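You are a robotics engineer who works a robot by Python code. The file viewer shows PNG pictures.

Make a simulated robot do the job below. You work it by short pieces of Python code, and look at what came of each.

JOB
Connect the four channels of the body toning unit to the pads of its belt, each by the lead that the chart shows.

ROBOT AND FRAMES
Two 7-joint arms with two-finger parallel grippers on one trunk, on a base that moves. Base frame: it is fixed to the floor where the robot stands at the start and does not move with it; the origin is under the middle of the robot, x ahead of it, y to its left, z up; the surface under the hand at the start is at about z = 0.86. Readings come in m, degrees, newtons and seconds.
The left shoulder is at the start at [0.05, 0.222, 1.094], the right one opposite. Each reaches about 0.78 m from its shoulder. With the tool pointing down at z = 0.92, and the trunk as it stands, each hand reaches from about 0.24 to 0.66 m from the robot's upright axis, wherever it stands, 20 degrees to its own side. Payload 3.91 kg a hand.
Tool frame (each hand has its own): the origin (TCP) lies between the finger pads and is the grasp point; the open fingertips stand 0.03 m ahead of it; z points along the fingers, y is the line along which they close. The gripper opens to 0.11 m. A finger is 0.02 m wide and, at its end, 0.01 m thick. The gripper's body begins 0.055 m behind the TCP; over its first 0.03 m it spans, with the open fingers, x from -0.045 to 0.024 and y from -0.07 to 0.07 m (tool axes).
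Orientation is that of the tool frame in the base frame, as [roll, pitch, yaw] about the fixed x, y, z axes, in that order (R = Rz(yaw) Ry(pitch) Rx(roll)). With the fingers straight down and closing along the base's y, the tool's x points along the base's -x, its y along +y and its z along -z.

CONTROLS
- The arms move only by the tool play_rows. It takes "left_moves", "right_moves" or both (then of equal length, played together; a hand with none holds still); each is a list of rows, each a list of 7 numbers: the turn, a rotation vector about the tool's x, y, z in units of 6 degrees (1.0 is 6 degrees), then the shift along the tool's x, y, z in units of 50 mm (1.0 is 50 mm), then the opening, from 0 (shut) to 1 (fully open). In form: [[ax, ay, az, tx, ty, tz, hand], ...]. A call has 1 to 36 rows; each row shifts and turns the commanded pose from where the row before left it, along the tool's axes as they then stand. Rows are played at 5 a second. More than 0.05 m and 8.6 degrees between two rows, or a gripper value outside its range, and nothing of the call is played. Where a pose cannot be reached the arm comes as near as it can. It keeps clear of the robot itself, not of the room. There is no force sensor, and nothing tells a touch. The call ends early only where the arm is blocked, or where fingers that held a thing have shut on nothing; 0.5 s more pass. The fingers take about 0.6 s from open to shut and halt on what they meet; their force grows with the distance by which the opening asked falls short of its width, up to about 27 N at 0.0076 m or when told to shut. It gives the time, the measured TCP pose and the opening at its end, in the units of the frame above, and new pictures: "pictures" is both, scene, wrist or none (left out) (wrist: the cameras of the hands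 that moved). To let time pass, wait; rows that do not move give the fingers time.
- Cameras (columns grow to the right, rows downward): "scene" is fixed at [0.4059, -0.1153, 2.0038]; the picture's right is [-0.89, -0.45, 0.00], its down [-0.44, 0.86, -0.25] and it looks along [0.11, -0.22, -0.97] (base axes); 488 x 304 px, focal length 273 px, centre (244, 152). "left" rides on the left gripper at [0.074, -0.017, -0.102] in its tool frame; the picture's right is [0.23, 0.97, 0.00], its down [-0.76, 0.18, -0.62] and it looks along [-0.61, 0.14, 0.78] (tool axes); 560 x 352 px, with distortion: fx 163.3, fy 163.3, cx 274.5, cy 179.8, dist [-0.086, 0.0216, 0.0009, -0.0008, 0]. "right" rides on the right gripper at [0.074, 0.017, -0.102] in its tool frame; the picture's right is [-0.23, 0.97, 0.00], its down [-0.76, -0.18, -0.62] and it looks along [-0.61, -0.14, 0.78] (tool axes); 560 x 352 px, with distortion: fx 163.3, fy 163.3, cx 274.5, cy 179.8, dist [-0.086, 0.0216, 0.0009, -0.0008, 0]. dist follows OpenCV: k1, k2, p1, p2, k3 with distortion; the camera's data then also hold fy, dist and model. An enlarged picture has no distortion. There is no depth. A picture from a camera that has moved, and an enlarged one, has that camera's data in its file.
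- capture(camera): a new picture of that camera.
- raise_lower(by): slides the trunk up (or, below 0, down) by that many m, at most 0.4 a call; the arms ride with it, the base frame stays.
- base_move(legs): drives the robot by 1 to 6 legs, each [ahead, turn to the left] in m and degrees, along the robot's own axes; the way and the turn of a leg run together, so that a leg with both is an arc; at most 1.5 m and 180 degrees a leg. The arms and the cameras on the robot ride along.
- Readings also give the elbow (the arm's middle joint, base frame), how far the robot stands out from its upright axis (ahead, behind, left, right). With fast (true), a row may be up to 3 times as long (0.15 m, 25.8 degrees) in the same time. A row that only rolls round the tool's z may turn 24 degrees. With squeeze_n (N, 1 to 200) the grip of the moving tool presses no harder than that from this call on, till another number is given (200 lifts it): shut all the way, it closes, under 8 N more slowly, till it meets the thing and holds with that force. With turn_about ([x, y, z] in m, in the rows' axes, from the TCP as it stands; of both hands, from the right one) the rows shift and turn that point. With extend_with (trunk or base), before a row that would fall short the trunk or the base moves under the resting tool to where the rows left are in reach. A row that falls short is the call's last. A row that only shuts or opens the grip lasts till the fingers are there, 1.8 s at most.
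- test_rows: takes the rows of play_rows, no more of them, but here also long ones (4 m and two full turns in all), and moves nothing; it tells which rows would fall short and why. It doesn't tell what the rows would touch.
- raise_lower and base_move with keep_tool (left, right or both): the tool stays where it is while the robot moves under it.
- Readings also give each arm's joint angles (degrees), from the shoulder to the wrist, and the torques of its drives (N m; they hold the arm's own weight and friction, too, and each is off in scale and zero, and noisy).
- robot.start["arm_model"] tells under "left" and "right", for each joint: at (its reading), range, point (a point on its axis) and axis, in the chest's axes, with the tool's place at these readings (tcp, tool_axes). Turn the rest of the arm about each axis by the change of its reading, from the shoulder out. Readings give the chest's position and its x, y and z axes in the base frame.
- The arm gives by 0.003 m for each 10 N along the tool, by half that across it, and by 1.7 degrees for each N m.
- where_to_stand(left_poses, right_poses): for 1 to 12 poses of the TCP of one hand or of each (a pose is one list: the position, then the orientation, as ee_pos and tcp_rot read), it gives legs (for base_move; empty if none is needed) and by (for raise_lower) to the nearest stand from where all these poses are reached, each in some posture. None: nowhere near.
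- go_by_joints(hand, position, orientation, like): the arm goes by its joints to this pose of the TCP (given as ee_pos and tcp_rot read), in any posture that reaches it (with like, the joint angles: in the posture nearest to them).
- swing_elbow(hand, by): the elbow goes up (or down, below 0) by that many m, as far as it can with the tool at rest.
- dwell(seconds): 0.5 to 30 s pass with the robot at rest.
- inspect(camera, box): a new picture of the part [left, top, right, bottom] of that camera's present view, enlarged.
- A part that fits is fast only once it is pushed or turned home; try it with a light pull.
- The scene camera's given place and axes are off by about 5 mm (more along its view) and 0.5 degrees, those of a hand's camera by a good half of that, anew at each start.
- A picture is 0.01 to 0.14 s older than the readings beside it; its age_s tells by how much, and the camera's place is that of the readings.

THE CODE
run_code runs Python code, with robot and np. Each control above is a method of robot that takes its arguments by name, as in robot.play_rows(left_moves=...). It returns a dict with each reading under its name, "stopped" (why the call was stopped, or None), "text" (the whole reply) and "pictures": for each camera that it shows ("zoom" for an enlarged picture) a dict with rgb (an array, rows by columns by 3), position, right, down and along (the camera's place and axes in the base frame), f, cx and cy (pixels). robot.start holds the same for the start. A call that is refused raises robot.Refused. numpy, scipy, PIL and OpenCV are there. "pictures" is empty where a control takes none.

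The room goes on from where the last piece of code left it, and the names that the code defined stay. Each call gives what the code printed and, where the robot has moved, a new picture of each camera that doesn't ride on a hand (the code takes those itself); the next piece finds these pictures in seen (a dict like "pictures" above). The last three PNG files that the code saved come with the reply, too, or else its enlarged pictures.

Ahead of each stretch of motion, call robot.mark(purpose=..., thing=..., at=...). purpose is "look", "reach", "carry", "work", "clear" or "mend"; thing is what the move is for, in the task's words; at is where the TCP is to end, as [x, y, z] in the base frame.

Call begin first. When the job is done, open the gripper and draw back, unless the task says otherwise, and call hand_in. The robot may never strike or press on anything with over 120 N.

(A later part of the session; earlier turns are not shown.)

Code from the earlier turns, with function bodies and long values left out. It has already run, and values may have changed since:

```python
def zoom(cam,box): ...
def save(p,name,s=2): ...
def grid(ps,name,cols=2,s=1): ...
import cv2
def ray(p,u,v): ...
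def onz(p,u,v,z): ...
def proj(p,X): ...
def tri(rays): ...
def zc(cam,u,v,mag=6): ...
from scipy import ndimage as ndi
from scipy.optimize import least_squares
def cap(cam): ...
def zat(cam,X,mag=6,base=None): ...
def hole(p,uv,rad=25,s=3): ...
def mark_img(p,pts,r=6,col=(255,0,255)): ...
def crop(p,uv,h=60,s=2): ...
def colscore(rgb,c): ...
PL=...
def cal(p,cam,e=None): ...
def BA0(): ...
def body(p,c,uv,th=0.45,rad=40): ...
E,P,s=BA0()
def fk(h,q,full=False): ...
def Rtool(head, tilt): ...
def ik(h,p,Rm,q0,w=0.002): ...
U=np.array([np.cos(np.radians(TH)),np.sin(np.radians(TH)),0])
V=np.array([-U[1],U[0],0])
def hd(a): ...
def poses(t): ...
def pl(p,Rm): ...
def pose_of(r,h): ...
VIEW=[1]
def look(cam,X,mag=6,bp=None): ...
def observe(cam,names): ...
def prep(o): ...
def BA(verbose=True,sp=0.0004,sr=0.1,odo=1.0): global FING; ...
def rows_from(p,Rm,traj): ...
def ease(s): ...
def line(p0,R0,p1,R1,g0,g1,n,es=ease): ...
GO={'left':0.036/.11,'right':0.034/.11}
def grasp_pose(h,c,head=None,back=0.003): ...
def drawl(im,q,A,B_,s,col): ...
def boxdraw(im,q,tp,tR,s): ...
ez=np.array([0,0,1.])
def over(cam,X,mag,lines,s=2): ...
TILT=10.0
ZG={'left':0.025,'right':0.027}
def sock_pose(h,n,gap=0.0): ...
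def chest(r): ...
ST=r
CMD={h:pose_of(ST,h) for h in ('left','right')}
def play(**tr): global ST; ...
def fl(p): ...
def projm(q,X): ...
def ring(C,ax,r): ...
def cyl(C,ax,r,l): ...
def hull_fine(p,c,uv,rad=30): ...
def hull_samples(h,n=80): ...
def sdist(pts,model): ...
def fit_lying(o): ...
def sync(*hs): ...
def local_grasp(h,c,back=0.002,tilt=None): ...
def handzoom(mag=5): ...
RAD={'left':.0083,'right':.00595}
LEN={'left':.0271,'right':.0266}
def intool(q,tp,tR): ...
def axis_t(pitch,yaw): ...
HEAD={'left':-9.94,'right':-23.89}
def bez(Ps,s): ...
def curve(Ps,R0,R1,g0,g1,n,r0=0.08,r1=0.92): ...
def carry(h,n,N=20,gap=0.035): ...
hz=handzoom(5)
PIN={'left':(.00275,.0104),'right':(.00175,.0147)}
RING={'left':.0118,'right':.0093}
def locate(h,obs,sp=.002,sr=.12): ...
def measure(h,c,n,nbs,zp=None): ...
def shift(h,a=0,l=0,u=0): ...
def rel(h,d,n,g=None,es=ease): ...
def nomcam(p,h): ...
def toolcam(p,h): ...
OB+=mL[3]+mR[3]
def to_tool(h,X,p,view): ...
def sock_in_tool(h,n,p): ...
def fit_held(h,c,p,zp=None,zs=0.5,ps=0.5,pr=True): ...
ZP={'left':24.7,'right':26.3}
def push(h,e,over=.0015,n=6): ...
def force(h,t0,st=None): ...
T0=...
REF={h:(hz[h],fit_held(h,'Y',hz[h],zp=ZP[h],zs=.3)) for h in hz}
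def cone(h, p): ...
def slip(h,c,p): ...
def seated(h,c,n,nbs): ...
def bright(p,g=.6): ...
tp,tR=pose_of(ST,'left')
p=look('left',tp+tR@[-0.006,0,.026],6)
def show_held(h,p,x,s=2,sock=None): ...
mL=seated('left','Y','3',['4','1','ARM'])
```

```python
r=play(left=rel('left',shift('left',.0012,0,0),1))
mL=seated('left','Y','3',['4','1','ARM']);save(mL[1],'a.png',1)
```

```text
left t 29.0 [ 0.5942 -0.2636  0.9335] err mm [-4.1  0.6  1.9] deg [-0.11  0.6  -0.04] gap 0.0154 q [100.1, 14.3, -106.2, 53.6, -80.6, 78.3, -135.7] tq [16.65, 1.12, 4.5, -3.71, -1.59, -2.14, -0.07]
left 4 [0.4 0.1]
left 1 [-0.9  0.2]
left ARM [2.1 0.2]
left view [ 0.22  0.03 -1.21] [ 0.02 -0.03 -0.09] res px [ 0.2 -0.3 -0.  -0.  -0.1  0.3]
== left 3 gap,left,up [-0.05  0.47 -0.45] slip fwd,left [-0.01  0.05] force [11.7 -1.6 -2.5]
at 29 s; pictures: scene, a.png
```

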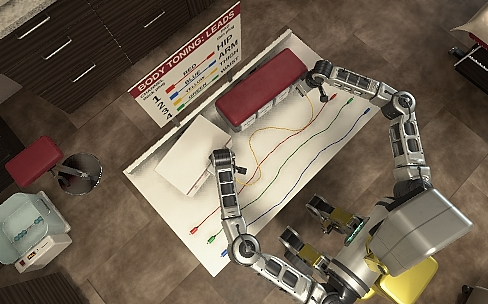

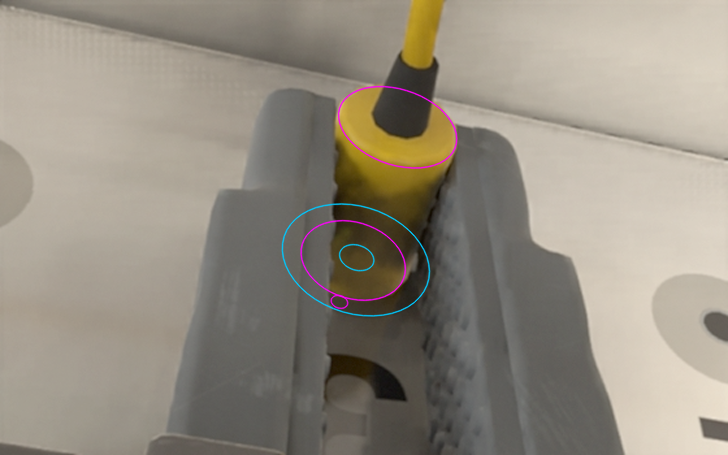

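```python
tr=rel('left',shift('left',-.0054,0,0),2)
robot.mark(purpose='work',thing='light pull on yellow thick plug',at=fl(tr[-1][0]))
r=play(left=tr)
mL=seated('left','Y','3',['4','1','ARM'])
mR=seated('right','Y','THIGH',['HIP','WAIST']);grid([mL[1],mR[1]],'a.png')
```

```text
left t 29.7 [ 0.5939 -0.2634  0.9332] err mm [ 1.  -0.1  1.6] deg [ 0.09 -0.2  -0.04] gap 0.0154 q [100.4, 15.3, -106.3, 55.8, -81.2, 77.4, -134.5] tq [15.41, 0.82, 3.84, -1.05, -0.03, 0.27, 0.08]
left 4 [0.9 1.2]
left 1 [0.5 1.1]
left ARM [1.5 1.4]
left view [-0.66 -1.11 -0.38] [ 0.01 -0.03  0.02] res px [ 0.   0.1 -0.  -0.1 -0.  -0.1]
== left 3 gap,left,up [-0.1   0.48 -0.41] slip fwd,left [0.1  0.06] force [-1.9  1.1 -1. ]
right HIP [0.4 0.8]
right WAIST [1.  0.7]
right view [ 0.12 -0.86  0.8 ] [ 0.01 -0.01 -0.  ] res px [ 0.1 -0.1 -0.1  0. ]
== right THIGH gap,left,up [16.97 -1.27  0.32] slip fwd,left [-0.03 -0.  ] force [-0.5  0.  -0.2]
at 30 s; pictures: scene, a.png
```

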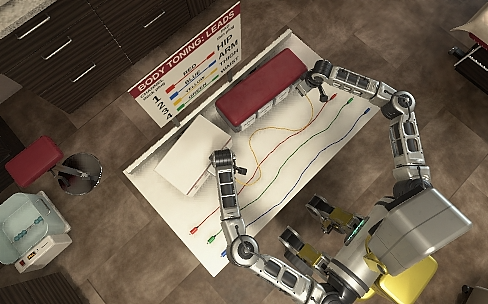

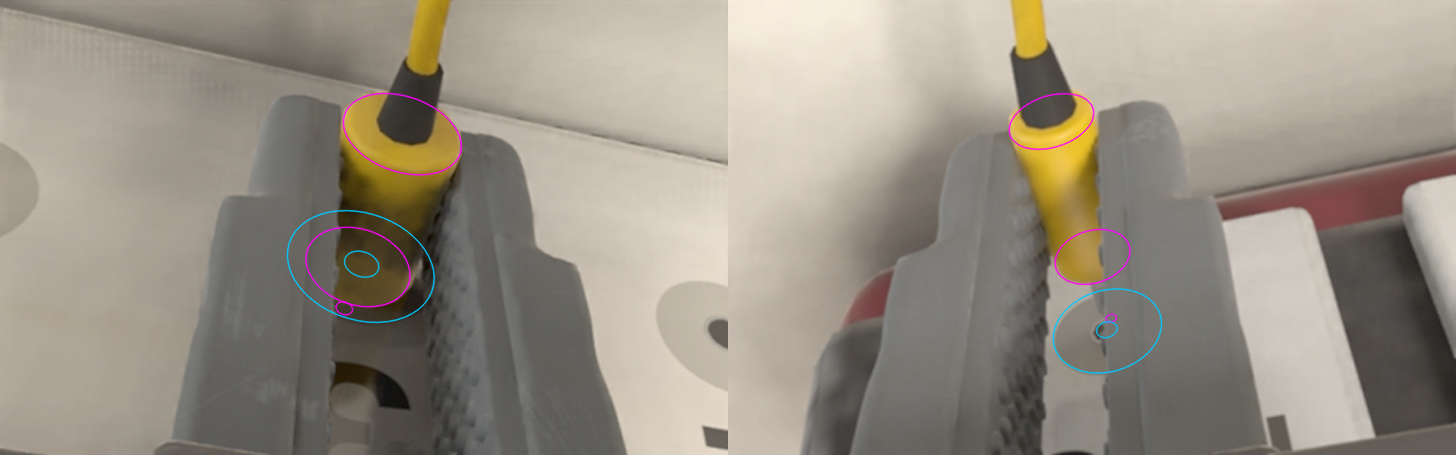

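```python
T0['right']=np.array(ST['right_joint torques'])
tr=push('right',np.array([16.97,-1.1,.3])/1e3,over=.002)
robot.mark(purpose='work',thing='yellow thin plug into THIGH pad',at=fl(tr[-1][0]))
r=play(right=tr)
mR=seated('right','Y','THIGH',['HIP','WAIST']);save(mR[1],'a.png',1)
```

```text
right t 31.6 [ 0.4374 -0.7138  0.9364] err mm [-2.5  3.1  1.9] deg [-0.28  0.7   0.11] gap 0.0103 q [92.2, 45.1, -87.9, 62.5, 86.0, -85.2, 25.2] tq [14.14, 0.96, 4.93, -1.86, -1.46, 1.72, 0.05]
right HIP [ 1.3 -0.3]
right WAIST [ 1.3 -0.2]
right view [-1.29  0.32 -0.03] [-0.01 -0.   -0.04] res px [-0.   0.3 -0.  -0.3]
== right THIGH gap,left,up [ 2.75 -0.11 -0.64] slip fwd,left [-0.06  0.01] force [ 9.8 -2.4 -3. ]
at 32 s; pictures: scene, a.png
```

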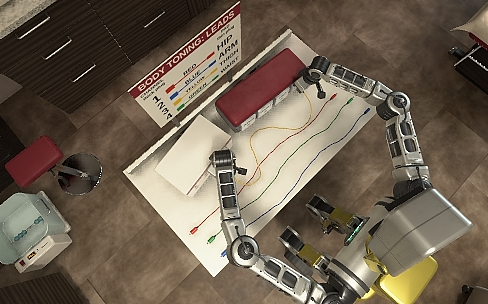

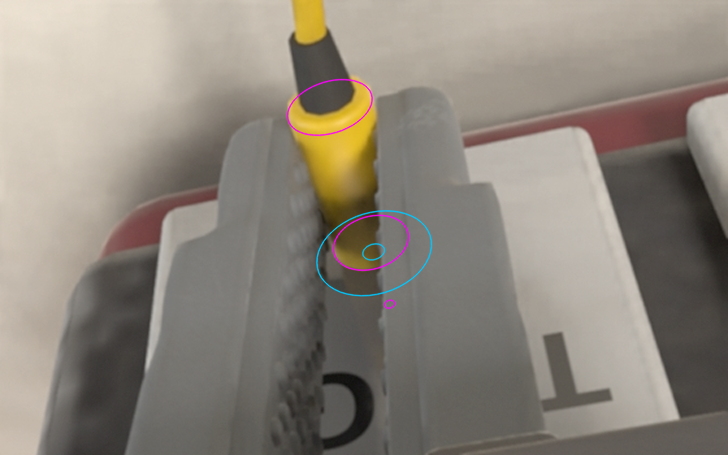

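```python
r=play(right=rel('right',shift('right',.003,0,0),2))
mR=seated('right','Y','THIGH',['HIP','WAIST']);save(mR[1],'a.png',1)
```

```text
right t 32.2 [ 0.4389 -0.7149  0.9357] err mm [-3.7  3.2  1.2] deg [-0.4   0.8   0.01] gap 0.0103 q [92.2, 44.5, -87.9, 61.3, 86.1, -85.4, 24.5] tq [15.8, 0.76, 5.51, -1.97, -1.62, 1.87, 0.02]
right HIP [ 0.4 -0.5]
right WAIST [ 0.5 -0.4]
right view [-0.36  0.42  0.08] [-0.01 -0.   -0.01] res px [-0.   0.1 -0.  -0.1]
== right THIGH gap,left,up [ 0.6   0.04 -0.91] slip fwd,left [-0.05 -0.02] force [10.2 -2.9 -0.4]
at 32 s; pictures: scene, a.png
```

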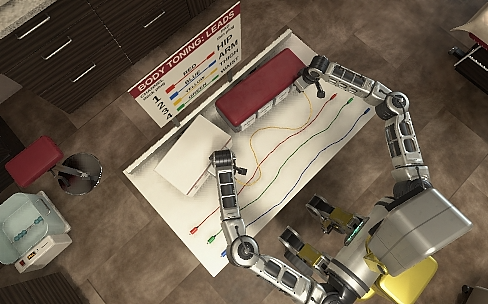

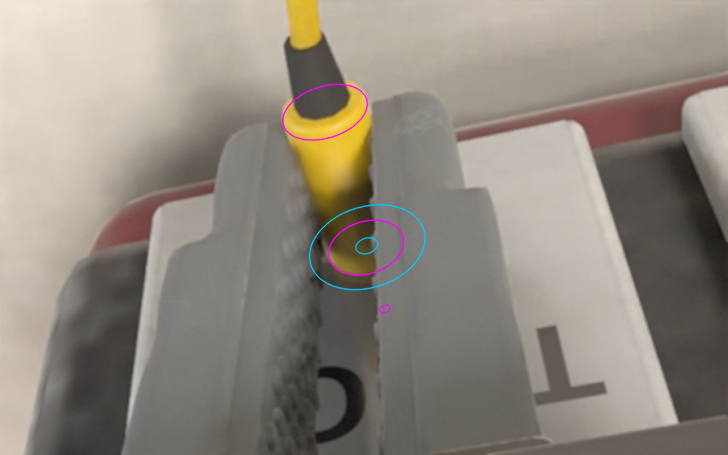

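```python
r=play(right=rel('right',shift('right',.0015,0,0),1))
mR=seated('right','Y','THIGH',['HIP','WAIST']);save(mR[1],'a.png',1)
def scene_check(names):
    for n in names:
        o=[o for o in OB if o['cam']=='scene' and o['n']==n][0];p=look('scene',P[n],6);e=proj(p,o['p']['position']+ray(o['p'],*o['uv'])[1]);uv=hole(p,e,5,1.5);print('scene',n,'moved mm',np.round((uv-e)*.7,2))
scene_check(['ARM','WAIST','HIP','1'])
```

```text
right t 32.6 [ 0.4391 -0.7149  0.9358] err mm [-4.9  3.8  1.3] deg [-0.4   1.    0.01] gap 0.0103 q [92.1, 44.1, -87.9, 60.6, 86.1, -85.6, 24.3] tq [15.86, -0.29, 5.4, -2.26, -1.86, 3.2, 0.02]
right HIP [ 0.4 -0.2]
right WAIST [ 0.1 -0.2]
right view [-0.58  0.25 -0.32] [0.   0.   0.01] res px [-0.1 -0.1  0.1  0.1]
== right THIGH gap,left,up [ 0.35 -0.03 -0.91] slip fwd,left [-0.04 -0.  ] force [16.8 -1.5 -3.2]
scene ARM moved mm [ 0.08 -0.  ]
scene WAIST moved mm [-0.17  0.12]
scene HIP moved mm [-0.16  0.06]
scene 1 moved mm [-0.08  0.04]
at 33 s; pictures: scene, a.png
```

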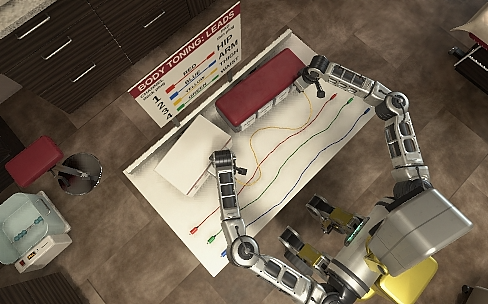

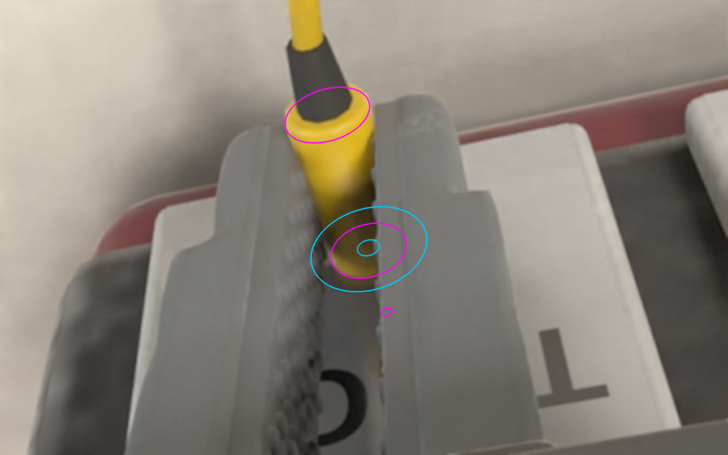

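```python
tr=rel('right',shift('right',-.008,0,0),2)
robot.mark(purpose='work',thing='light pull on yellow thin plug',at=fl(tr[-1][0]))
r=play(right=tr)
mR=seated('right','Y','THIGH',['HIP','WAIST']);save(mR[1],'a.png',1)
save(zoom('scene',[170,70,390,260]),'b.png',2.5)
```

```text
right t 33.4 [ 0.4386 -0.7147  0.9354] err mm [1.9 0.8 0.9] deg [-0.5  -0.1   0.01] gap 0.0103 q [92.0, 45.4, -87.7, 63.1, 85.6, -84.7, 25.6] tq [13.38, 2.19, 4.86, -0.64, -0.38, -0.47, 0.0]
right HIP [ 0.3 -0.3]
right WAIST [ 0.2 -0.2]
right view [-0.34  0.3  -0.09] [-0.    0.   -0.02] res px [-0.   0.1 -0.  -0.1]
== right THIGH gap,left,up [ 0.35 -0.   -0.59] slip fwd,left [-0.06 -0.02] force [-2.2 -2.3  0.5]
at 33 s; pictures: scene, a.png, b.png
```

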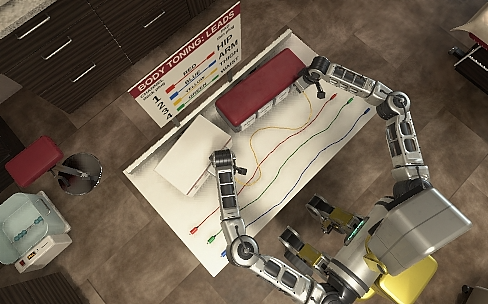

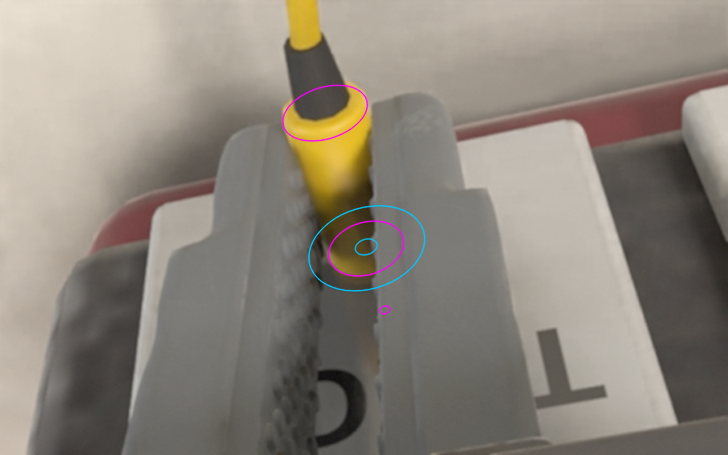

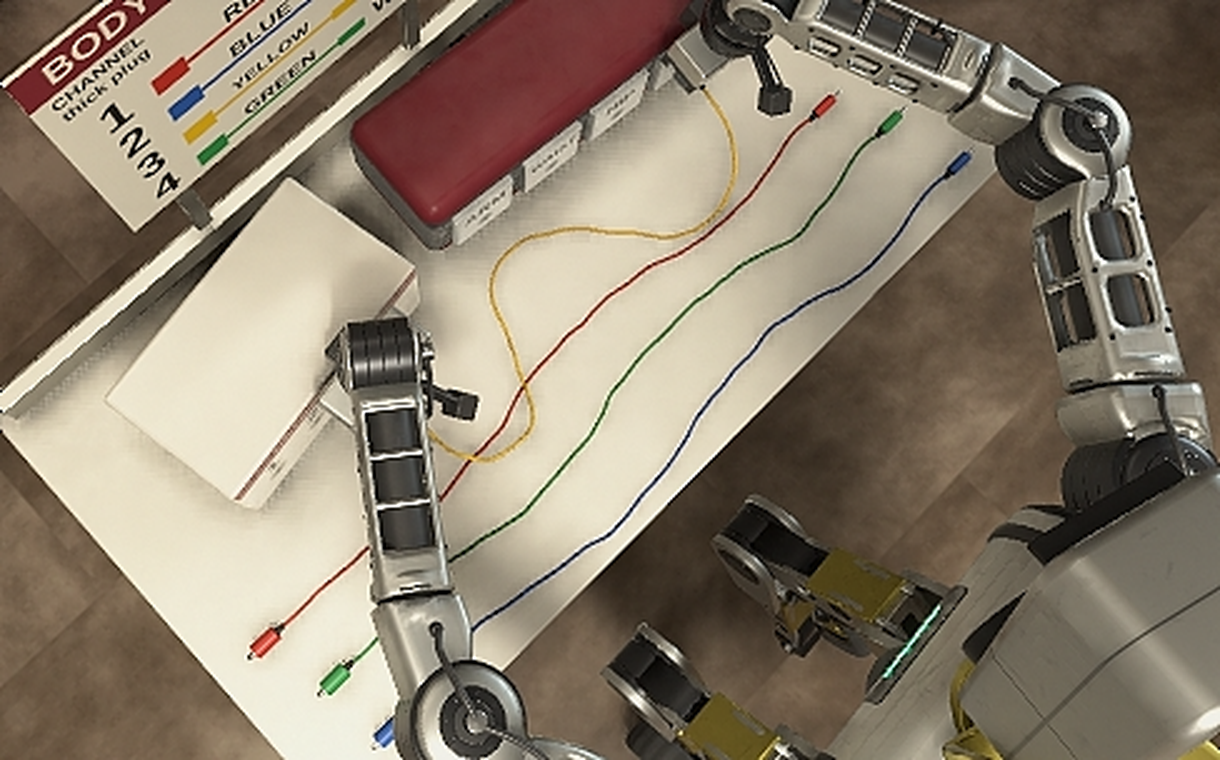

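```python
def scene_plug(n):
    o=[o for o in OB if o['cam']=='scene' and o['n']==n][0];x0=fit_lying(dict(o))
    p=look('scene',P[n],6);uv,_,_=body(p,n[0],proj(cal(p,'scene'),P[n]),rad=50);x=fit_lying(dict(cam='scene',p=p,uv=uv,n=n))
    print(n,'moved mm/deg',np.round((x-x0)[:3],1),np.round(x[3:],1));return (x-x0)[:3]
for n in ('Rk','Rn','Gk','Gn','Bn'): scene_plug(n)
o1,t1=observe('left',['Rk']);o2,t2=observe('right',['Rn']);grid(t1+t2,'a.png',cols=4)
PH={}
for n in PL: PH[n]=np.median([o['head'] for o in OB if o['n']==n and 'head' in o]);print(n,np.round([o['head'] for o in OB if o['n']==n and 'head' in o],1))
def to_plug(h,c,N=20,d=np.zeros(3),hover=0.0):
    n=c+('k' if h=='left' else 'n');p1,R1=grasp_pose(h,c,PH[n]+d[2]-(0 if h=='left' else 180),back=.002);p1=p1+np.r_[d[:2]/1e3,hover];p0,R0=CMD[h]
    tr=curve([p0,p0+ez*.05-hd(HEAD[h])*.008,p0+ez*.07-hd(HEAD[h])*.03,p1+ez*.11,p1+ez*.06,p1],R0,R1,GO[h],GO[h],N,.12,.85)
    return tr
tr={h:to_plug(h,'R',22) for h in ('left','right')}
for h in tr:
    print(np.array([[p@U,p@V,p[2],np.degrees(np.arctan2(-Rm[1,0],-Rm[0,0]))] for p,Rm,g in tr[h]]).round(3).tolist())
    rw=np.array(rows_from(*CMD[h],tr[h]));print(np.linalg.norm(rw[:,:3],axis=1).max()*6,np.linalg.norm(rw[:,3:6],axis=1).max()*50)
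print(robot.test_rows(**{h+'_moves':rows_from(*CMD[h],t) for h,t in tr.items()})['text'])
```

```text
Rk moved mm/deg [ 0.1  0.1 -0.1] [ 8.3 28.3  0.3]
Rn moved mm/deg [-0.  -0.1 -0. ] [ 5.9 26.8  0.2]
Gk moved mm/deg [ 0.1  0.1 -0.1] [ 8.1 27.6  0.1]
Gn moved mm/deg [-0. -0. -0.] [ 5.8 26.1  0.2]
Bn moved mm/deg [-0.   0.   0.1] [ 5.9 26.1  0.2]
left Rk [-11.5  -7.8]
right Rn [1.2 0.3]
Yk [74.2 73.6 73.8 74.2 74.3]
Rk [70.7 70.3]
Gk [71.3 71.2 70.8 70.7 71.1 70.9]
Bk [70.3 70.6 70.1 70.3 70.1 70.4]
Yn [73.9 74.1 74.3 73.9 73.9 73.8 73.8]
Rn [70.5 70.4 70.6 70.4 70.4 70.2 70.2]
Gn [71.1 71.  71.2 71.1 71.  71.1 71.3]
Bn [70.3 70.  70.2 70.3 70.4 70.6 71.1]
[[0.646, -0.05, 0.936, -9.94], [0.645, -0.05, 0.943, -9.94], [0.643, -0.049, 0.95, -8.979], [0.639, -0.047, 0.957, -5.717], [0.635, -0.043, 0.965, -1.679], [0.629, -0.035, 0.972, 3.02], [0.622, -0.022, 0.978, 8.264], [0.613, -0.004, 0.983, 13.935], [0.603, 0.018, 0.986, 19.917], [0.592, 0.043, 0.987, 26.094], [0.581, 0.07, 0.985, 32.349], [0.57, 0.098, 0.982, 38.565], [0.561, 0.124, 0.976, 44.627], [0.553, 0.146, 0.968, 50.416], [0.547, 0.164, 0.959, 55.818], [0.542, 0.177, 0.948, 60.716], [0.539, 0.186, 0.937, 64.992], [0.537, 0.191, 0.926, 68.531], [0.537, 0.193, 0.915, 70.506], [0.536, 0.194, 0.906, 70.506], [0.536, 0.194, 0.898, 70.506], [0.536, 0.194, 0.892, 70.506]]
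6.254848730381806 29.707503019801003
[[0.65, -0.528, 0.939, -23.89], [0.649, -0.528, 0.946, -23.89], [0.646, -0.528, 0.953, -24.915], [0.643, -0.529, 0.96, -28.391], [0.639, -0.531, 0.968, -32.696], [0.633, -0.534, 0.975, -37.705], [0.625, -0.539, 0.981, -43.295], [0.616, -0.545, 0.985, -49.34], [0.605, -0.554, 0.988, -55.717], [0.594, -0.564, 0.988, -62.301], [0.582, -0.574, 0.987, -68.969], [0.571, -0.585, 0.983, -75.595], [0.561, -0.595, 0.977, -82.056], [0.552, -0.603, 0.969, -88.228], [0.546, -0.61, 0.959, -93.986], [0.541, -0.615, 0.948, -99.207], [0.538, -0.618, 0.937, -103.765], [0.536, -0.62, 0.926, -107.537], [0.535, -0.621, 0.915, -109.643], [0.535, -0.622, 0.906, -109.643], [0.535, -0.622, 0.898, -109.643], [0.535, -0.622, 0.892, -109.643]]
6.667487802006674 15.871891627792541
every row is in reach
at 33 s; pictures: scene, a.png
```

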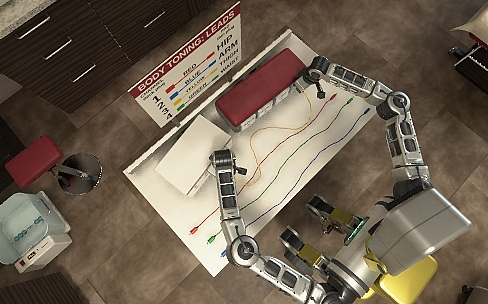

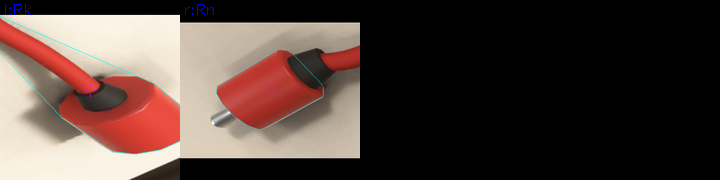

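```python
def release(name):
    tr={h:[(CMD[h][0]+shift(h,.001),CMD[h][1],GO[h]),(CMD[h][0]+shift(h,.001),CMD[h][1],GO[h])] for h in ('left','right')}
    robot.mark(purpose='clear',thing=name+' lead',at=fl(tr['left'][-1][0]));return play(**tr)
GO={'left':.034/.11,'right':.030/.11}
r=release('yellow')
assert ST['left_finger_gap']>.028 and ST['right_finger_gap']>.024
rz=handzoom();grid([bright(rz['left']),bright(rz['right'])],'a.png',s=1.3)
tr={h:to_plug(h,'R',20,hover=-.0005 if h=='right' else 0) for h in ('left','right')}
robot.mark(purpose='reach',thing='red lead, both plugs',at=fl(tr['left'][-1][0]))
r=play(**tr)
hz=handzoom();grid([hz['left'],hz['right']],'b.png',s=1.3)
def at_plug(c,names):
    ts=[];out={}
    for h in names:
        o,t=observe(h,names[h]);ts+=t
        for k in o: print(k['n'],np.round(fit_lying(k),2))
        locate(h,o,sp=.001);out[h]=to_tool(h,P[o[0]['n']],o[0]['p'],VIEW[0])*1e3;print('==',h,'plug in tool',out[h])
    grid(ts,'c.png',cols=8);return out
IT=at_plug('R',{'left':['Rk','Gk','Bk'],'right':['Rn','Gn','Bn']})
```

```text
left t 34.7 [ 0.5935 -0.2617  0.9318] err mm [-0.4  1.7  0.2] deg [-0.19 -0.1   0.06] gap 0.0344 q [100.3, 15.0, -106.4, 55.2, -81.2, 77.6, -134.8] tq [16.58, 0.73, 4.71, -1.27, -0.18, -0.12, -0.01]
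right t 34.7 [ 0.4377 -0.7169  0.9357] err mm [ 0.1 -1.   1.2] deg [-0.5  -0.1   0.01] gap 0.0306 q [92.0, 45.5, -87.6, 63.1, 85.5, -84.7, 25.5] tq [13.86, 0.44, 5.22, -0.19, -0.1, 0.18, -0.08]
left t 39.0 [0.5716 0.0051 0.8921] err mm [ 1.3  1.4 -0. ] deg [-0.02 -0.1  -0.09] gap 0.0344 q [106.7, 50.2, -119.6, 79.1, -85.6, 79.8, -66.9] tq [12.44, -2.03, 5.16, -1.16, -0.28, 0.0, 0.02]
right t 39.0 [ 0.2949 -0.7645  0.8918] err mm [-1.1  0.1  0.5] deg [-0.27 -0.1   0.15] gap 0.0306 q [89.6, 66.6, -92.7, 86.5, 80.8, -90.8, 113.6] tq [8.51, 0.59, 4.97, -0.72, -0.2, 0.27, -0.05]
left Rk [ 0.1 -1. ]
left Gk [ 0.5 -0.9]
left Bk [ 0.8 -0.9]
Rk [572.61   9.58  70.79   8.22  27.42   0.97]
Gk [495.11   9.42  70.88   8.32  27.22   0.71]
Bk [425.89  28.43  70.2    8.47  27.41   0.64]
left view [ 0.11  0.13 -0.45] [-0.    0.01  0.08] res px [-0.1 -0.2  0.  -0.2  0.   0.5]
== left plug in tool [-0.2929  0.008  26.1085]
right Rn [-0.4 -0.6]
right Gn [-5.3 -6. ]
right Bn [-0.3 -0.9]
Rn [ 293.36 -771.19   70.42    5.85   26.41    1.19]
Gn [ 219.72 -788.82   72.14    5.39   33.15    9.19]
Bn [ 137.   -773.57   70.96    5.98   24.97    2.06]
right view [ 0.03 -0.48 -0.63] [ 0.05 -0.11 -0.01] res px [ 2.7  2.5 -4.9 -6.5  1.9  4. ]
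== right plug in tool [-3.0957  1.1488 26.2894]
at 39 s; pictures: scene, a.png, b.png, c.png
```

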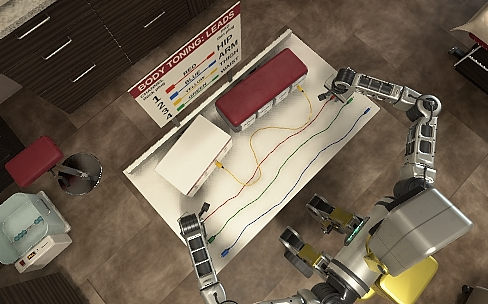

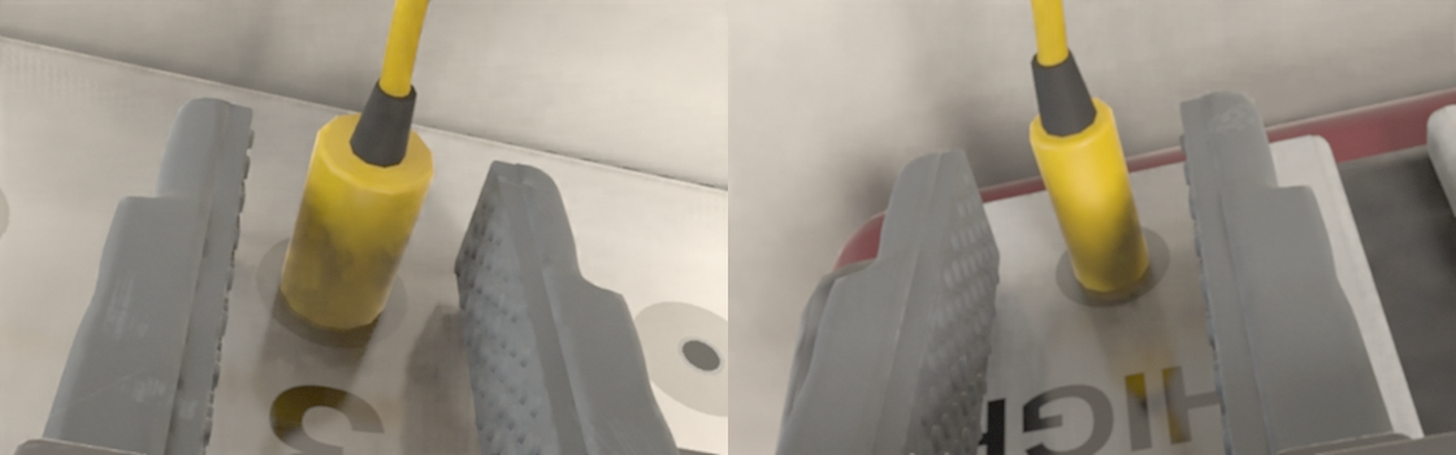

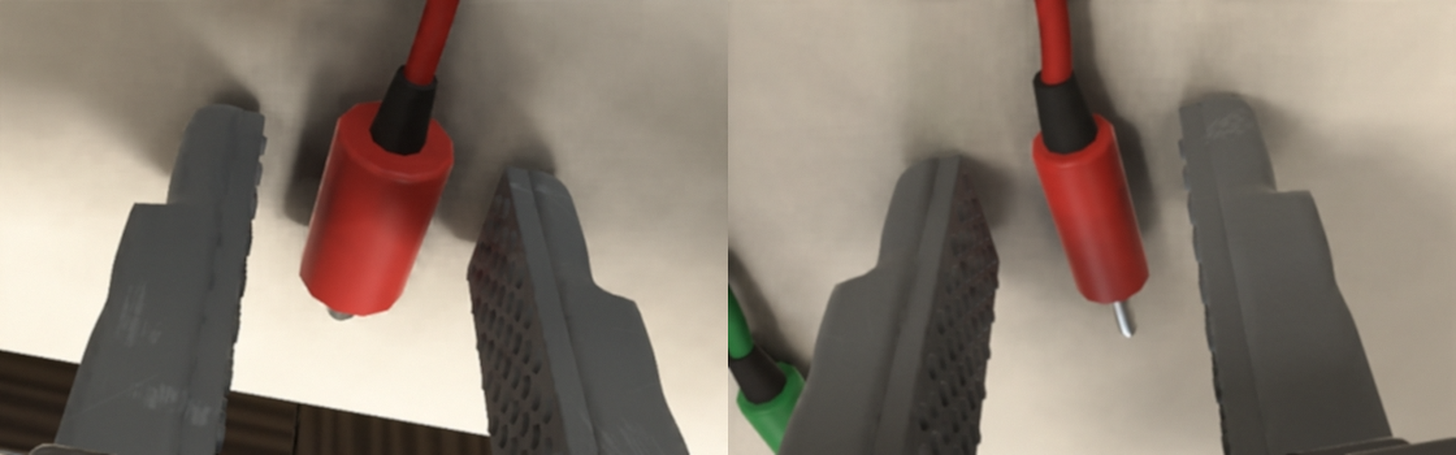

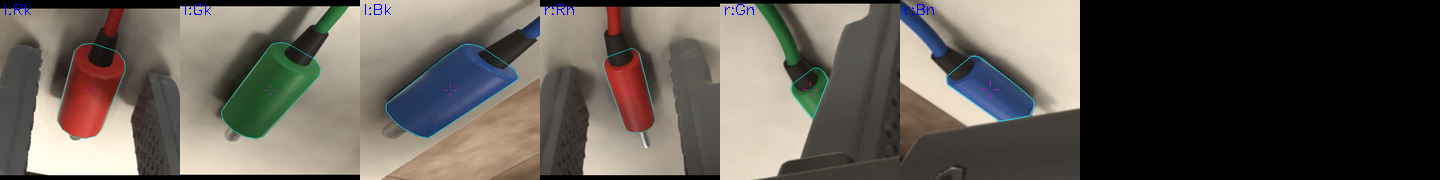

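```python
def fit_free(h,c,p):
    q=toolcam(p,h);C0=np.array([-.001,0,ZG[h]]);pts=hull_samples(hull_fine(p,c,proj(q,C0)),120)
    s=least_squares(lambda x:sdist(pts,projm(q,cyl(x[:3]/1e3,axis_t(TILT,x[3]),RAD[h],LEN[h]))),np.r_[C0*1e3+.01,.01],loss='soft_l1');print(h,'free',np.round(s.x,2),np.sqrt((s.fun**2).mean()).round(2));return s.x
for h in hz: fit_free(h,'R',hz[h])
def close(d):
    tr={}
    for h in d:
        p,Rm=CMD[h];p=p+Rm@np.array(d[h])/1e3;tr[h]=[(p,Rm,(2*RAD[h]+.007)/.11),(p,Rm,0)]
    return play(**tr)
r=close({'left':[1.3,0,.7],'right':[0,.5,0]})
hz=handzoom();grid([hz['left'],hz['right']],'b.png',s=1.3)
for h in hz: fit_held(h,'R',hz[h],zs=10,ps=.1)
o,t=observe('left',['Gk','Bk']);[fit_lying(k) for k in o];locate('left',o,sp=.001);print(to_tool('left',P['Rk'],o[0]['p'],VIEW[0])*1e3)
```

```text
left free [-0.81  0.21 27.05  0.25] 0.94
right free [-3.68  0.62 28.22 -0.04] 1.09
left t 40.5 [0.5694 0.0033 0.8922] err mm [-0.6  0.7  1. ] deg [ 0.08 -0.1  -0.09] gap 0.0155 q [106.6, 50.1, -119.6, 79.5, -85.7, 79.7, -66.4] tq [12.48, -2.17, 5.48, -1.21, -0.18, 0.09, 0.0]
right t 40.5 [ 0.2951 -0.765   0.8918] err mm [-1.3 -0.2  0.5] deg [-0.01  0.1  -0.04] gap 0.0105 q [89.5, 66.4, -92.7, 86.1, 80.9, -90.9, 113.4] tq [9.5, 0.34, 5.28, -0.34, -0.2, 0.44, -0.03]
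left held [-1.94 -0.15 25.52 10.   -0.43] rms px 1.0 77
right held [-2.63  0.13 25.53 10.    0.36] rms px 1.74 49
left Gk [ 0.5 -0.4]
left Bk [ 0.4 -0.4]
left view [-0.12 -0.23 -0.83] [0.01 0.04 0.03] res px [-0.3 -0.4  0.3  0.4]
[-2.7873 -0.6249 25.5001]
at 40 s; pictures: scene, b.png
```

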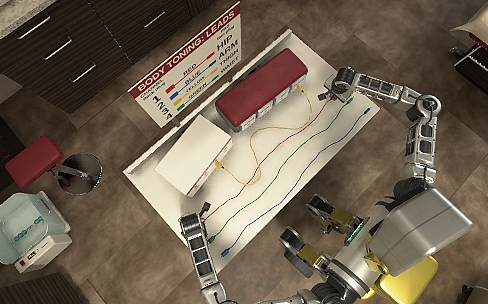

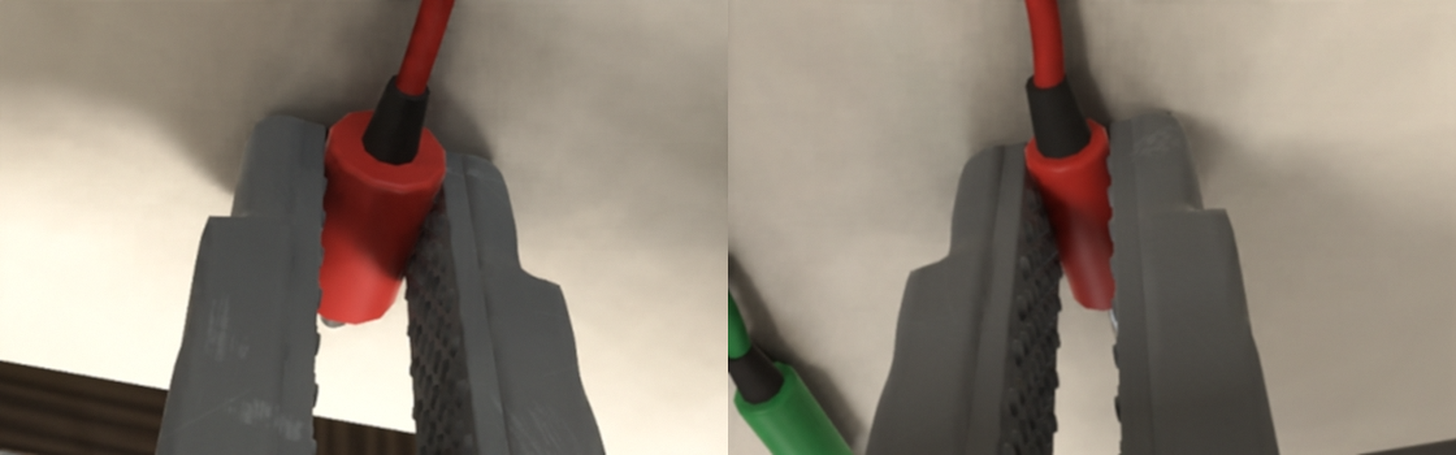

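```python
HEAD={'left':-10.03,'right':-23.95}
ZP={'left':25.8,'right':27.3};REF={h:(hz[h],fit_held(h,'R',hz[h],zp=ZP[h],zs=.2)) for h in hz}
def sock_pose2(h,n,gap):
    Rm=Rtool(HEAD[h],TILT);return P[n]-hd(HEAD[h])*(LEN[h]/2+PIN[h][1]+gap)-Rm@REF[h][1][:3]/1e3-ez*.0007,Rm
def carry(h,n,N=20,up=.04):
    p0,R0=CMD[h];p1,R1=sock_pose2(h,n,.005);a=hd(HEAD[h])
    return curve([p0,p0+ez*.06,p0+ez*(.06+up),p1-a*.06+ez*up,p1-a*.03,p1],R0,R1,0,0,N,.08,.85)
def showtr(tr):
    for h in tr:
        print(np.array([[p@U,p@V,p[2]] for p,Rm,g in tr[h]])[1::2].round(3).tolist())
        rw=np.array(rows_from(*CMD[h],tr[h]));print(np.linalg.norm(rw[:,:3],axis=1).max()*6,np.linalg.norm(rw[:,3:6],axis=1).max()*50)
    t=robot.test_rows(**{h+'_moves':rows_from(*CMD[h],t) for h,t in tr.items()})['text'];print(t);return 'every row is in reach' in t
tr={'left':carry('left','1',20,.02),'right':carry('right','HIP',20,.055)}
assert showtr(tr)
robot.mark(purpose='carry',thing='red lead to channel 1 and HIP pad',at=fl(tr['left'][-1][0]))
r=play(**tr)
T0={h:np.array(ST[h+'_joint torques']) for h in tr}
grid([cap('left'),cap('right')],'c.png',s=1.3)
mL=seated('left','R','1',['2','4']);mR=seated('right','R','HIP',['WAIST','ARM'])
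grid([mL[1],mR[1]],'a.png');grid(mL[2]+mR[2],'b.png',cols=8)
```

```text
left held [-2.07 -0.08 25.79  9.93 -0.37] rms px 1.01 77
right held [-3.49 -0.24 27.27  9.79  0.02] rms px 1.8 49
[[0.536, 0.193, 0.906], [0.537, 0.19, 0.925], [0.538, 0.18, 0.942], [0.543, 0.158, 0.951], [0.551, 0.128, 0.953], [0.562, 0.098, 0.948], [0.577, 0.078, 0.941], [0.591, 0.07, 0.936], [0.603, 0.07, 0.933], [0.611, 0.071, 0.933]]
6.528879239839732 16.632315258570273
[[0.535, -0.621, 0.907], [0.536, -0.618, 0.93], [0.54, -0.603, 0.954], [0.549, -0.571, 0.97], [0.563, -0.526, 0.975], [0.581, -0.481, 0.968], [0.6, -0.45, 0.954], [0.617, -0.436, 0.942], [0.63, -0.434, 0.935], [0.637, -0.434, 0.934]]
6.946954939096107 24.989169084218616
every row is in reach
left t 45.4 [ 0.5965 -0.1358  0.9346] err mm [-2.9  2.   1.8] deg [0.11 0.   0.07] gap 0.0155 q [104.9, 36.0, -110.6, 72.1, -81.4, 75.2, -139.7] tq [15.2, -0.24, 5.41, -1.12, -0.18, -0.16, -0.02]
right t 45.4 [ 0.4557 -0.6211  0.9338] err mm [ 0.1  1.1 -0. ] deg [-0.06 -0.3   0.25] gap 0.0104 q [92.9, 39.7, -89.6, 72.9, 84.7, -85.1, 41.6] tq [14.68, 0.76, 5.56, -0.67, -0.18, 0.14, -0.05]
left 2 [1.1 1.2]
left 4 [2.1 1.1]
left view [-0.68 -1.04 -1.03] [ 0.02 -0.02 -0.04] res px [ 0.1 -0.3 -0.1  0.3]
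== left 1 gap,left,up [17.95 -1.2  -0.61] slip fwd,left [ 0.21 -0.05] force [0. 0. 0.]
right WAIST [-1.   0.5]
right ARM [-1.   0.6]
right view [ 0.94 -0.48 -0.08] [ 0.    0.01 -0.02] res px [ 0.1  0.1 -0.1 -0.1]
== right HIP gap,left,up [19.67 -0.4   1.03] slip fwd,left [0.06 0.14] force [0. 0. 0.]
at 45 s; pictures: scene, c.png, a.png, b.png
```

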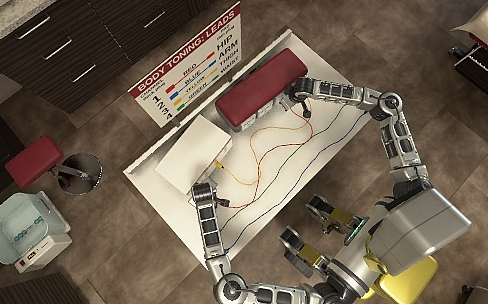

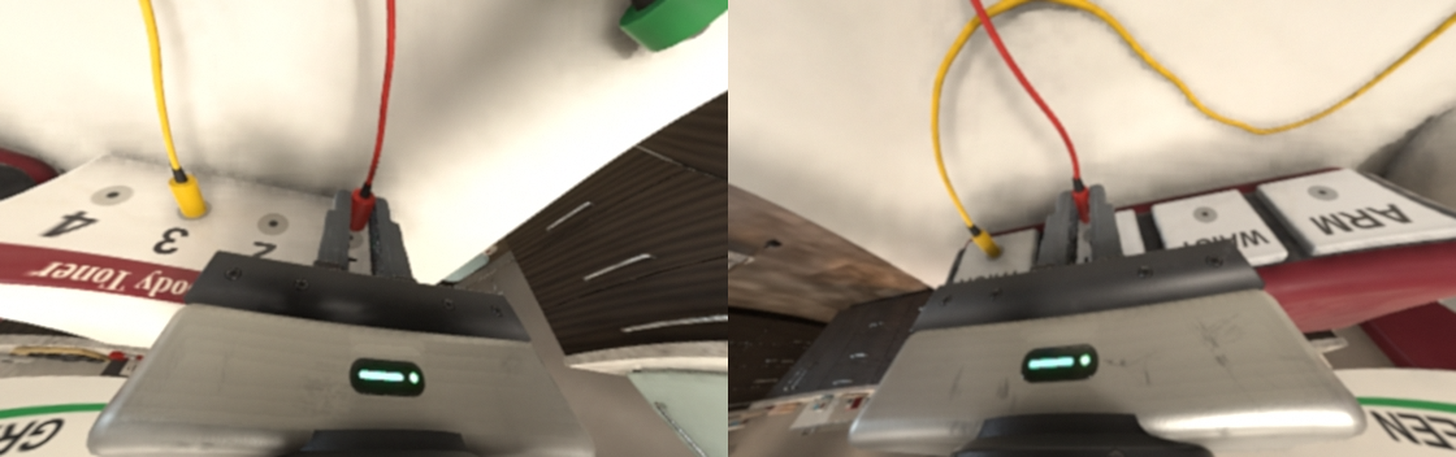

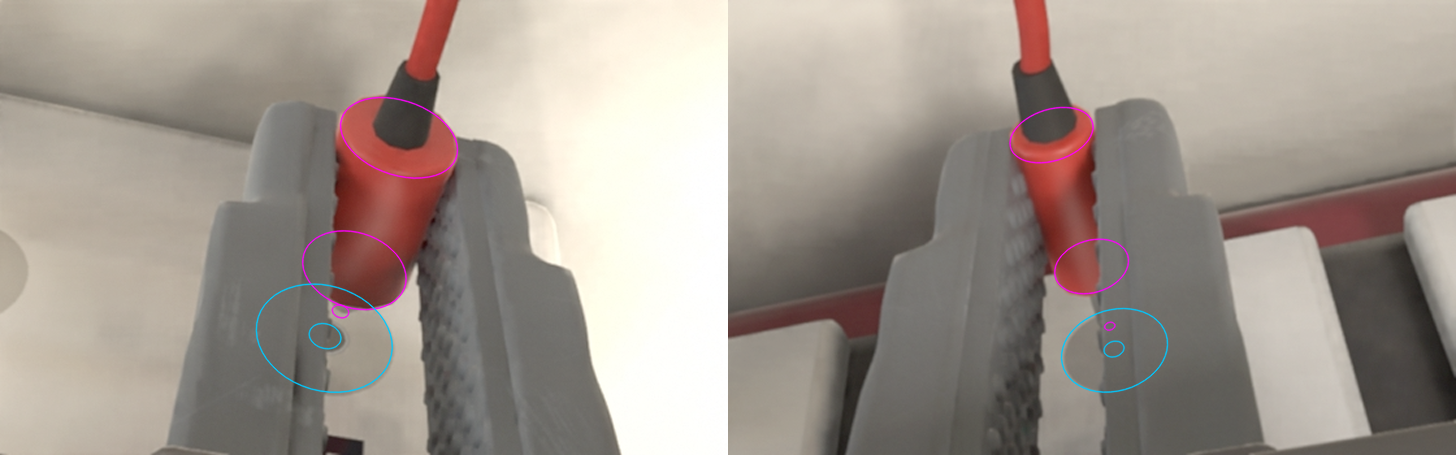

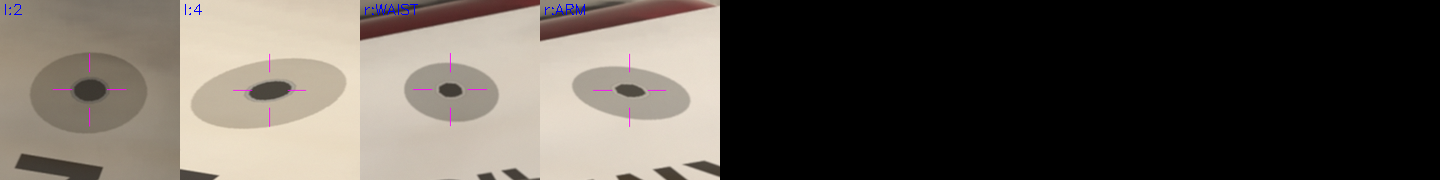

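```python
NAME={'Y':'yellow','R':'red','G':'green','B':'blue'}
def insert(h,c,n,nbs,e,over):
    what=NAME[c]+(' thick plug into channel ' if h=='left' else ' thin plug into pad ')+n
    p,Rm=CMD[h];g1=PIN[h][1]-.005
    robot.mark(purpose='work',thing=what,at=fl(p+shift(h,e[0],e[1],e[2])))
    p1=p+shift(h,.002,e[1],e[2])
    play(**{h:[(p1,Rm,0)]+line(p1,Rm,p+shift(h,e[0]-g1,e[1],e[2]),Rm,0,0,3,lambda s:s)})
    m=seated(h,c,n,nbs)
    if m[0][0]>g1+.0028 or force(h,T0[h])[0]>8: print('NOT IN');return m
    play(**{h:rel(h,shift(h,g1+over,0,0),5,es=lambda s:1-(1-s)**1.4)})
    return seated(h,c,n,nbs)
mL=insert('left','R','1',['2','4'],np.array([17.95,-1.5,-.7])/1e3,.0042)
mR=insert('right','R','HIP',['WAIST','ARM'],np.array([19.67,-.5,.5])/1e3,.006)
grid([mL[1],mR[1]],'a.png')
```

```text
left t 46.7 [ 0.609  -0.1394  0.9334] err mm [-2.5  2.   1.3] deg [-0.19  0.4   0.07] gap 0.0155 q [103.7, 33.4, -110.0, 66.8, -80.5, 75.9, -142.4] tq [15.18, -1.93, 5.95, -2.21, -0.44, -1.11, -0.12]
left 2 [0.2 0.7]
left 4 [1.2 0.9]
left view [ 0.27 -0.59 -1.07] [ 0.01 -0.01  0.01] res px [ 0.1  0.  -0.  -0. ]
== left 1 gap,left,up [ 6.02  0.05 -0.19] slip fwd,left [ 0.22 -0.07] force [ 4.6 -1.7 -1.2]
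left t 47.8 [ 0.6159 -0.1399  0.9335] err mm [-5.1  3.2  1.4] deg [-0.21  0.7  -0.03] gap 0.0155 q [103.0, 31.9, -109.7, 63.5, -80.0, 76.4, -144.1] tq [15.18, -1.67, 5.63, -2.43, -1.06, -2.44, -0.03]
left 2 [0.1 0.9]
left 4 [1.3 1.1]
left view [ 0.42 -0.74 -1.19] [ 0.01 -0.01 -0.  ] res px [ 0.1 -0.1 -0.1  0. ]
== left 1 gap,left,up [-0.26  0.08 -0.28] slip fwd,left [ 0.19 -0.03] force [11.9 -2.8 -4.6]
right t 49.1 [ 0.4624 -0.6258  0.9346] err mm [-2.1  0.9  0.3] deg [-0.29  0.4   0.05] gap 0.0104 q [92.7, 37.7, -89.3, 68.4, 85.3, -85.4, 38.8] tq [16.26, 0.68, 6.44, -1.11, -0.82, 0.71, -0.05]
right WAIST [-0.9  0.1]
right ARM [-1.3  0. ]
right view [ 0.49 -0.03 -0.57] [0.01 0.01 0.04] res px [-0.1 -0.3  0.1  0.3]
== right HIP gap,left,up [10.82  0.14  0.78] slip fwd,left [0.07 0.13] force [ 3.6 -0.5  2. ]
right t 50.5 [ 0.4743 -0.6323  0.9342] err mm [-4.6  0.8 -0.1] deg [0.12 1.   0.15] gap 0.0104 q [92.5, 34.6, -89.0, 62.3, 85.5, -85.9, 35.8] tq [18.55, 0.56, 7.08, -1.17, -1.46, 2.58, -0.07]
right WAIST [-0.5 -0.3]
right ARM [-0.5 -0.4]
right view [0.61 0.22 0.13] [ 0.   -0.    0.03] res px [ 0.  -0.2  0.   0.2]
== right HIP gap,left,up [-0.9  -0.11  1.14] slip fwd,left [0.09 0.1 ] force [12.3  1.8  2. ]
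at 51 s; pictures: scene, a.png
```

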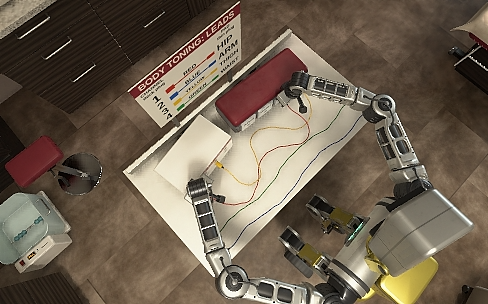

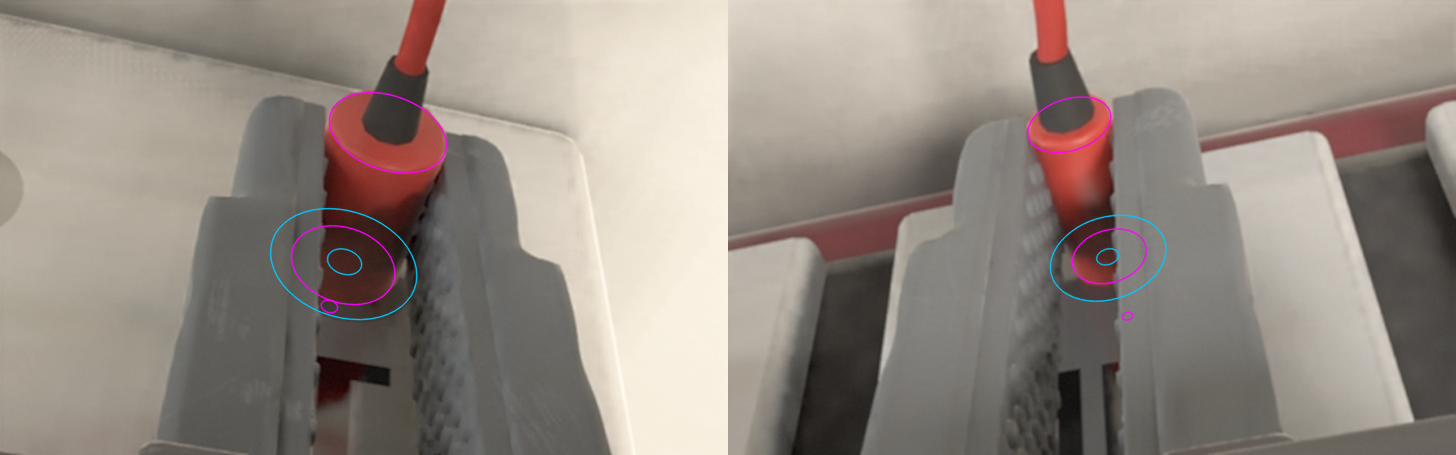

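```python
tr={'left':rel('left',shift('left',-.0054,0,0),2),'right':rel('right',shift('right',.0012,0,0),2)}
robot.mark(purpose='work',thing='red lead: light pull on thick plug, thin plug pressed home',at=fl(tr['right'][-1][0]))
r=play(**tr)
mL=seated('left','R','1',['2','4']);mR=seated('right','R','HIP',['WAIST','ARM'])
grid([mL[1],mR[1]],'a.png')
```

```text
left t 51.3 [ 0.6156 -0.1397  0.9331] err mm [-0.   2.5  1. ] deg [-0.09 -0.2   0.07] gap 0.0155 q [103.1, 32.7, -109.7, 65.0, -80.7, 75.4, -143.4] tq [14.84, -0.84, 5.26, -1.27, 0.14, 0.29, -0.05]
right t 51.3 [ 0.4744 -0.6323  0.9343] err mm [-5.6  1.3 -0. ] deg [0.11 1.1  0.05] gap 0.0104 q [92.5, 34.6, -88.9, 62.2, 85.6, -86.2, 35.7] tq [18.4, -0.71, 6.66, -2.32, -2.1, 3.77, -0.09]
left 2 [-1.4 -0.1]
left 4 [-2.  -0.3]
left view [ 1.16 -0.    0.55] [ 0.    0.02 -0.02] res px [ 0.1 -0.1 -0.   0.1]
== left 1 gap,left,up [-0.52  0.05 -0.01] slip fwd,left [ 0.22 -0.05] force [-2.6  0.1  0.4]
right WAIST [0.8 0.3]
right ARM [1.2 0.1]
right view [-0.41 -0.34  0.52] [ 0.   -0.01  0.02] res px [-0.  -0.2  0.   0.2]
== right HIP gap,left,up [-0.53 -0.03  0.83] slip fwd,left [0.07 0.09] force [19.1  2.6 -1.2]
at 51 s; pictures: scene, a.png
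```

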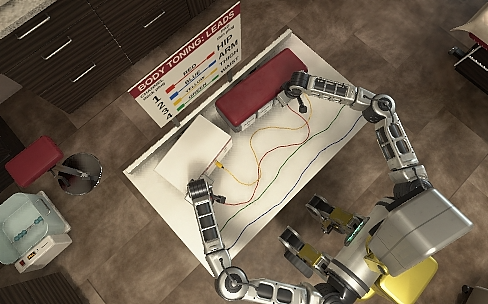

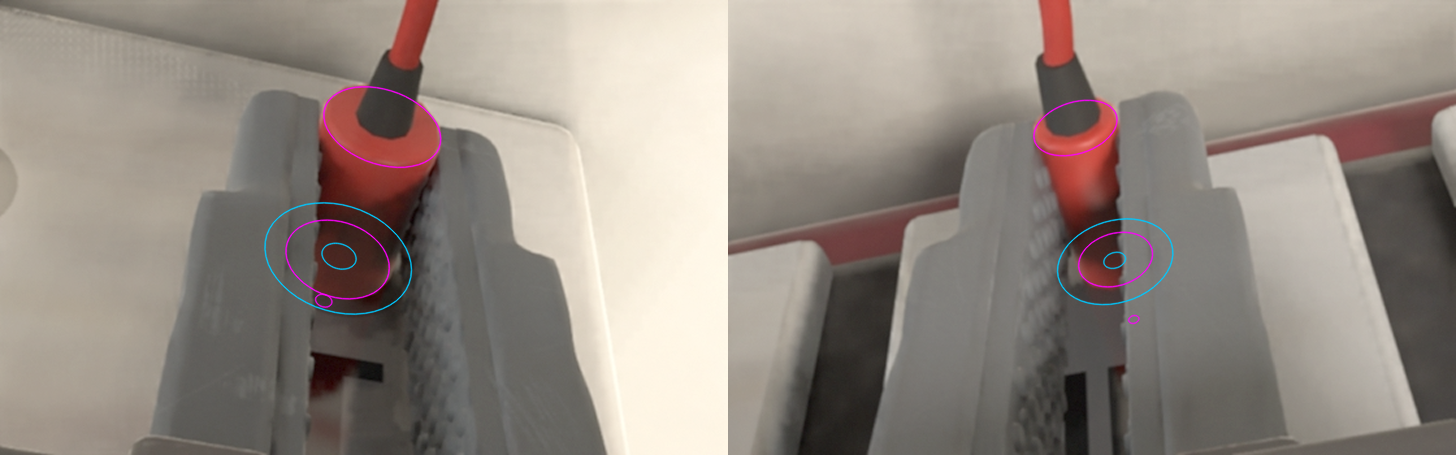

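```python
tr=rel('right',shift('right',-.008,0,0),2)
robot.mark(purpose='work',thing='light pull on red thin plug',at=fl(tr[-1][0]))
r=play(right=tr)
mR=seated('right','R','HIP',['WAIST','ARM']);save(mR[1],'a.png',1)
save(zoom('scene',[170,70,390,260]),'b.png',2.5)
for n in ('Gk','Gn'):
    try: scene_plug(n)
    except Exception as ex: print(n,'not seen')
scene_check(['ARM','4'])
```

```text
right t 52.1 [ 0.4738 -0.6322  0.9338] err mm [ 1.1 -1.9 -0.5] deg [-0.17 -0.    0.15] gap 0.0104 q [92.4, 35.8, -88.8, 64.6, 84.8, -85.3, 36.9] tq [16.62, 1.19, 6.33, -0.07, -0.16, 0.19, -0.09]
right WAIST [ 1.8 -0.3]
right ARM [ 2.5 -0.6]
right view [-1.15  0.07  0.95] [ 0.   -0.02  0.04] res px [-0.1 -0.3  0.   0.3]
== right HIP gap,left,up [-0.82 -0.2   1.25] slip fwd,left [0.09 0.1 ] force [-0.5  0.2  3.3]
Gk moved mm/deg [-27.5 -85.6   2.7] [ 3.6 91.8  1.7]
Gn moved mm/deg [24.8 89.7  8.2] [  3.5 123.6   0.8]
scene ARM moved mm [ 0.06 -0.01]
scene 4 moved mm [-0.01 -0.06]
at 52 s; pictures: scene, a.png, b.png
```

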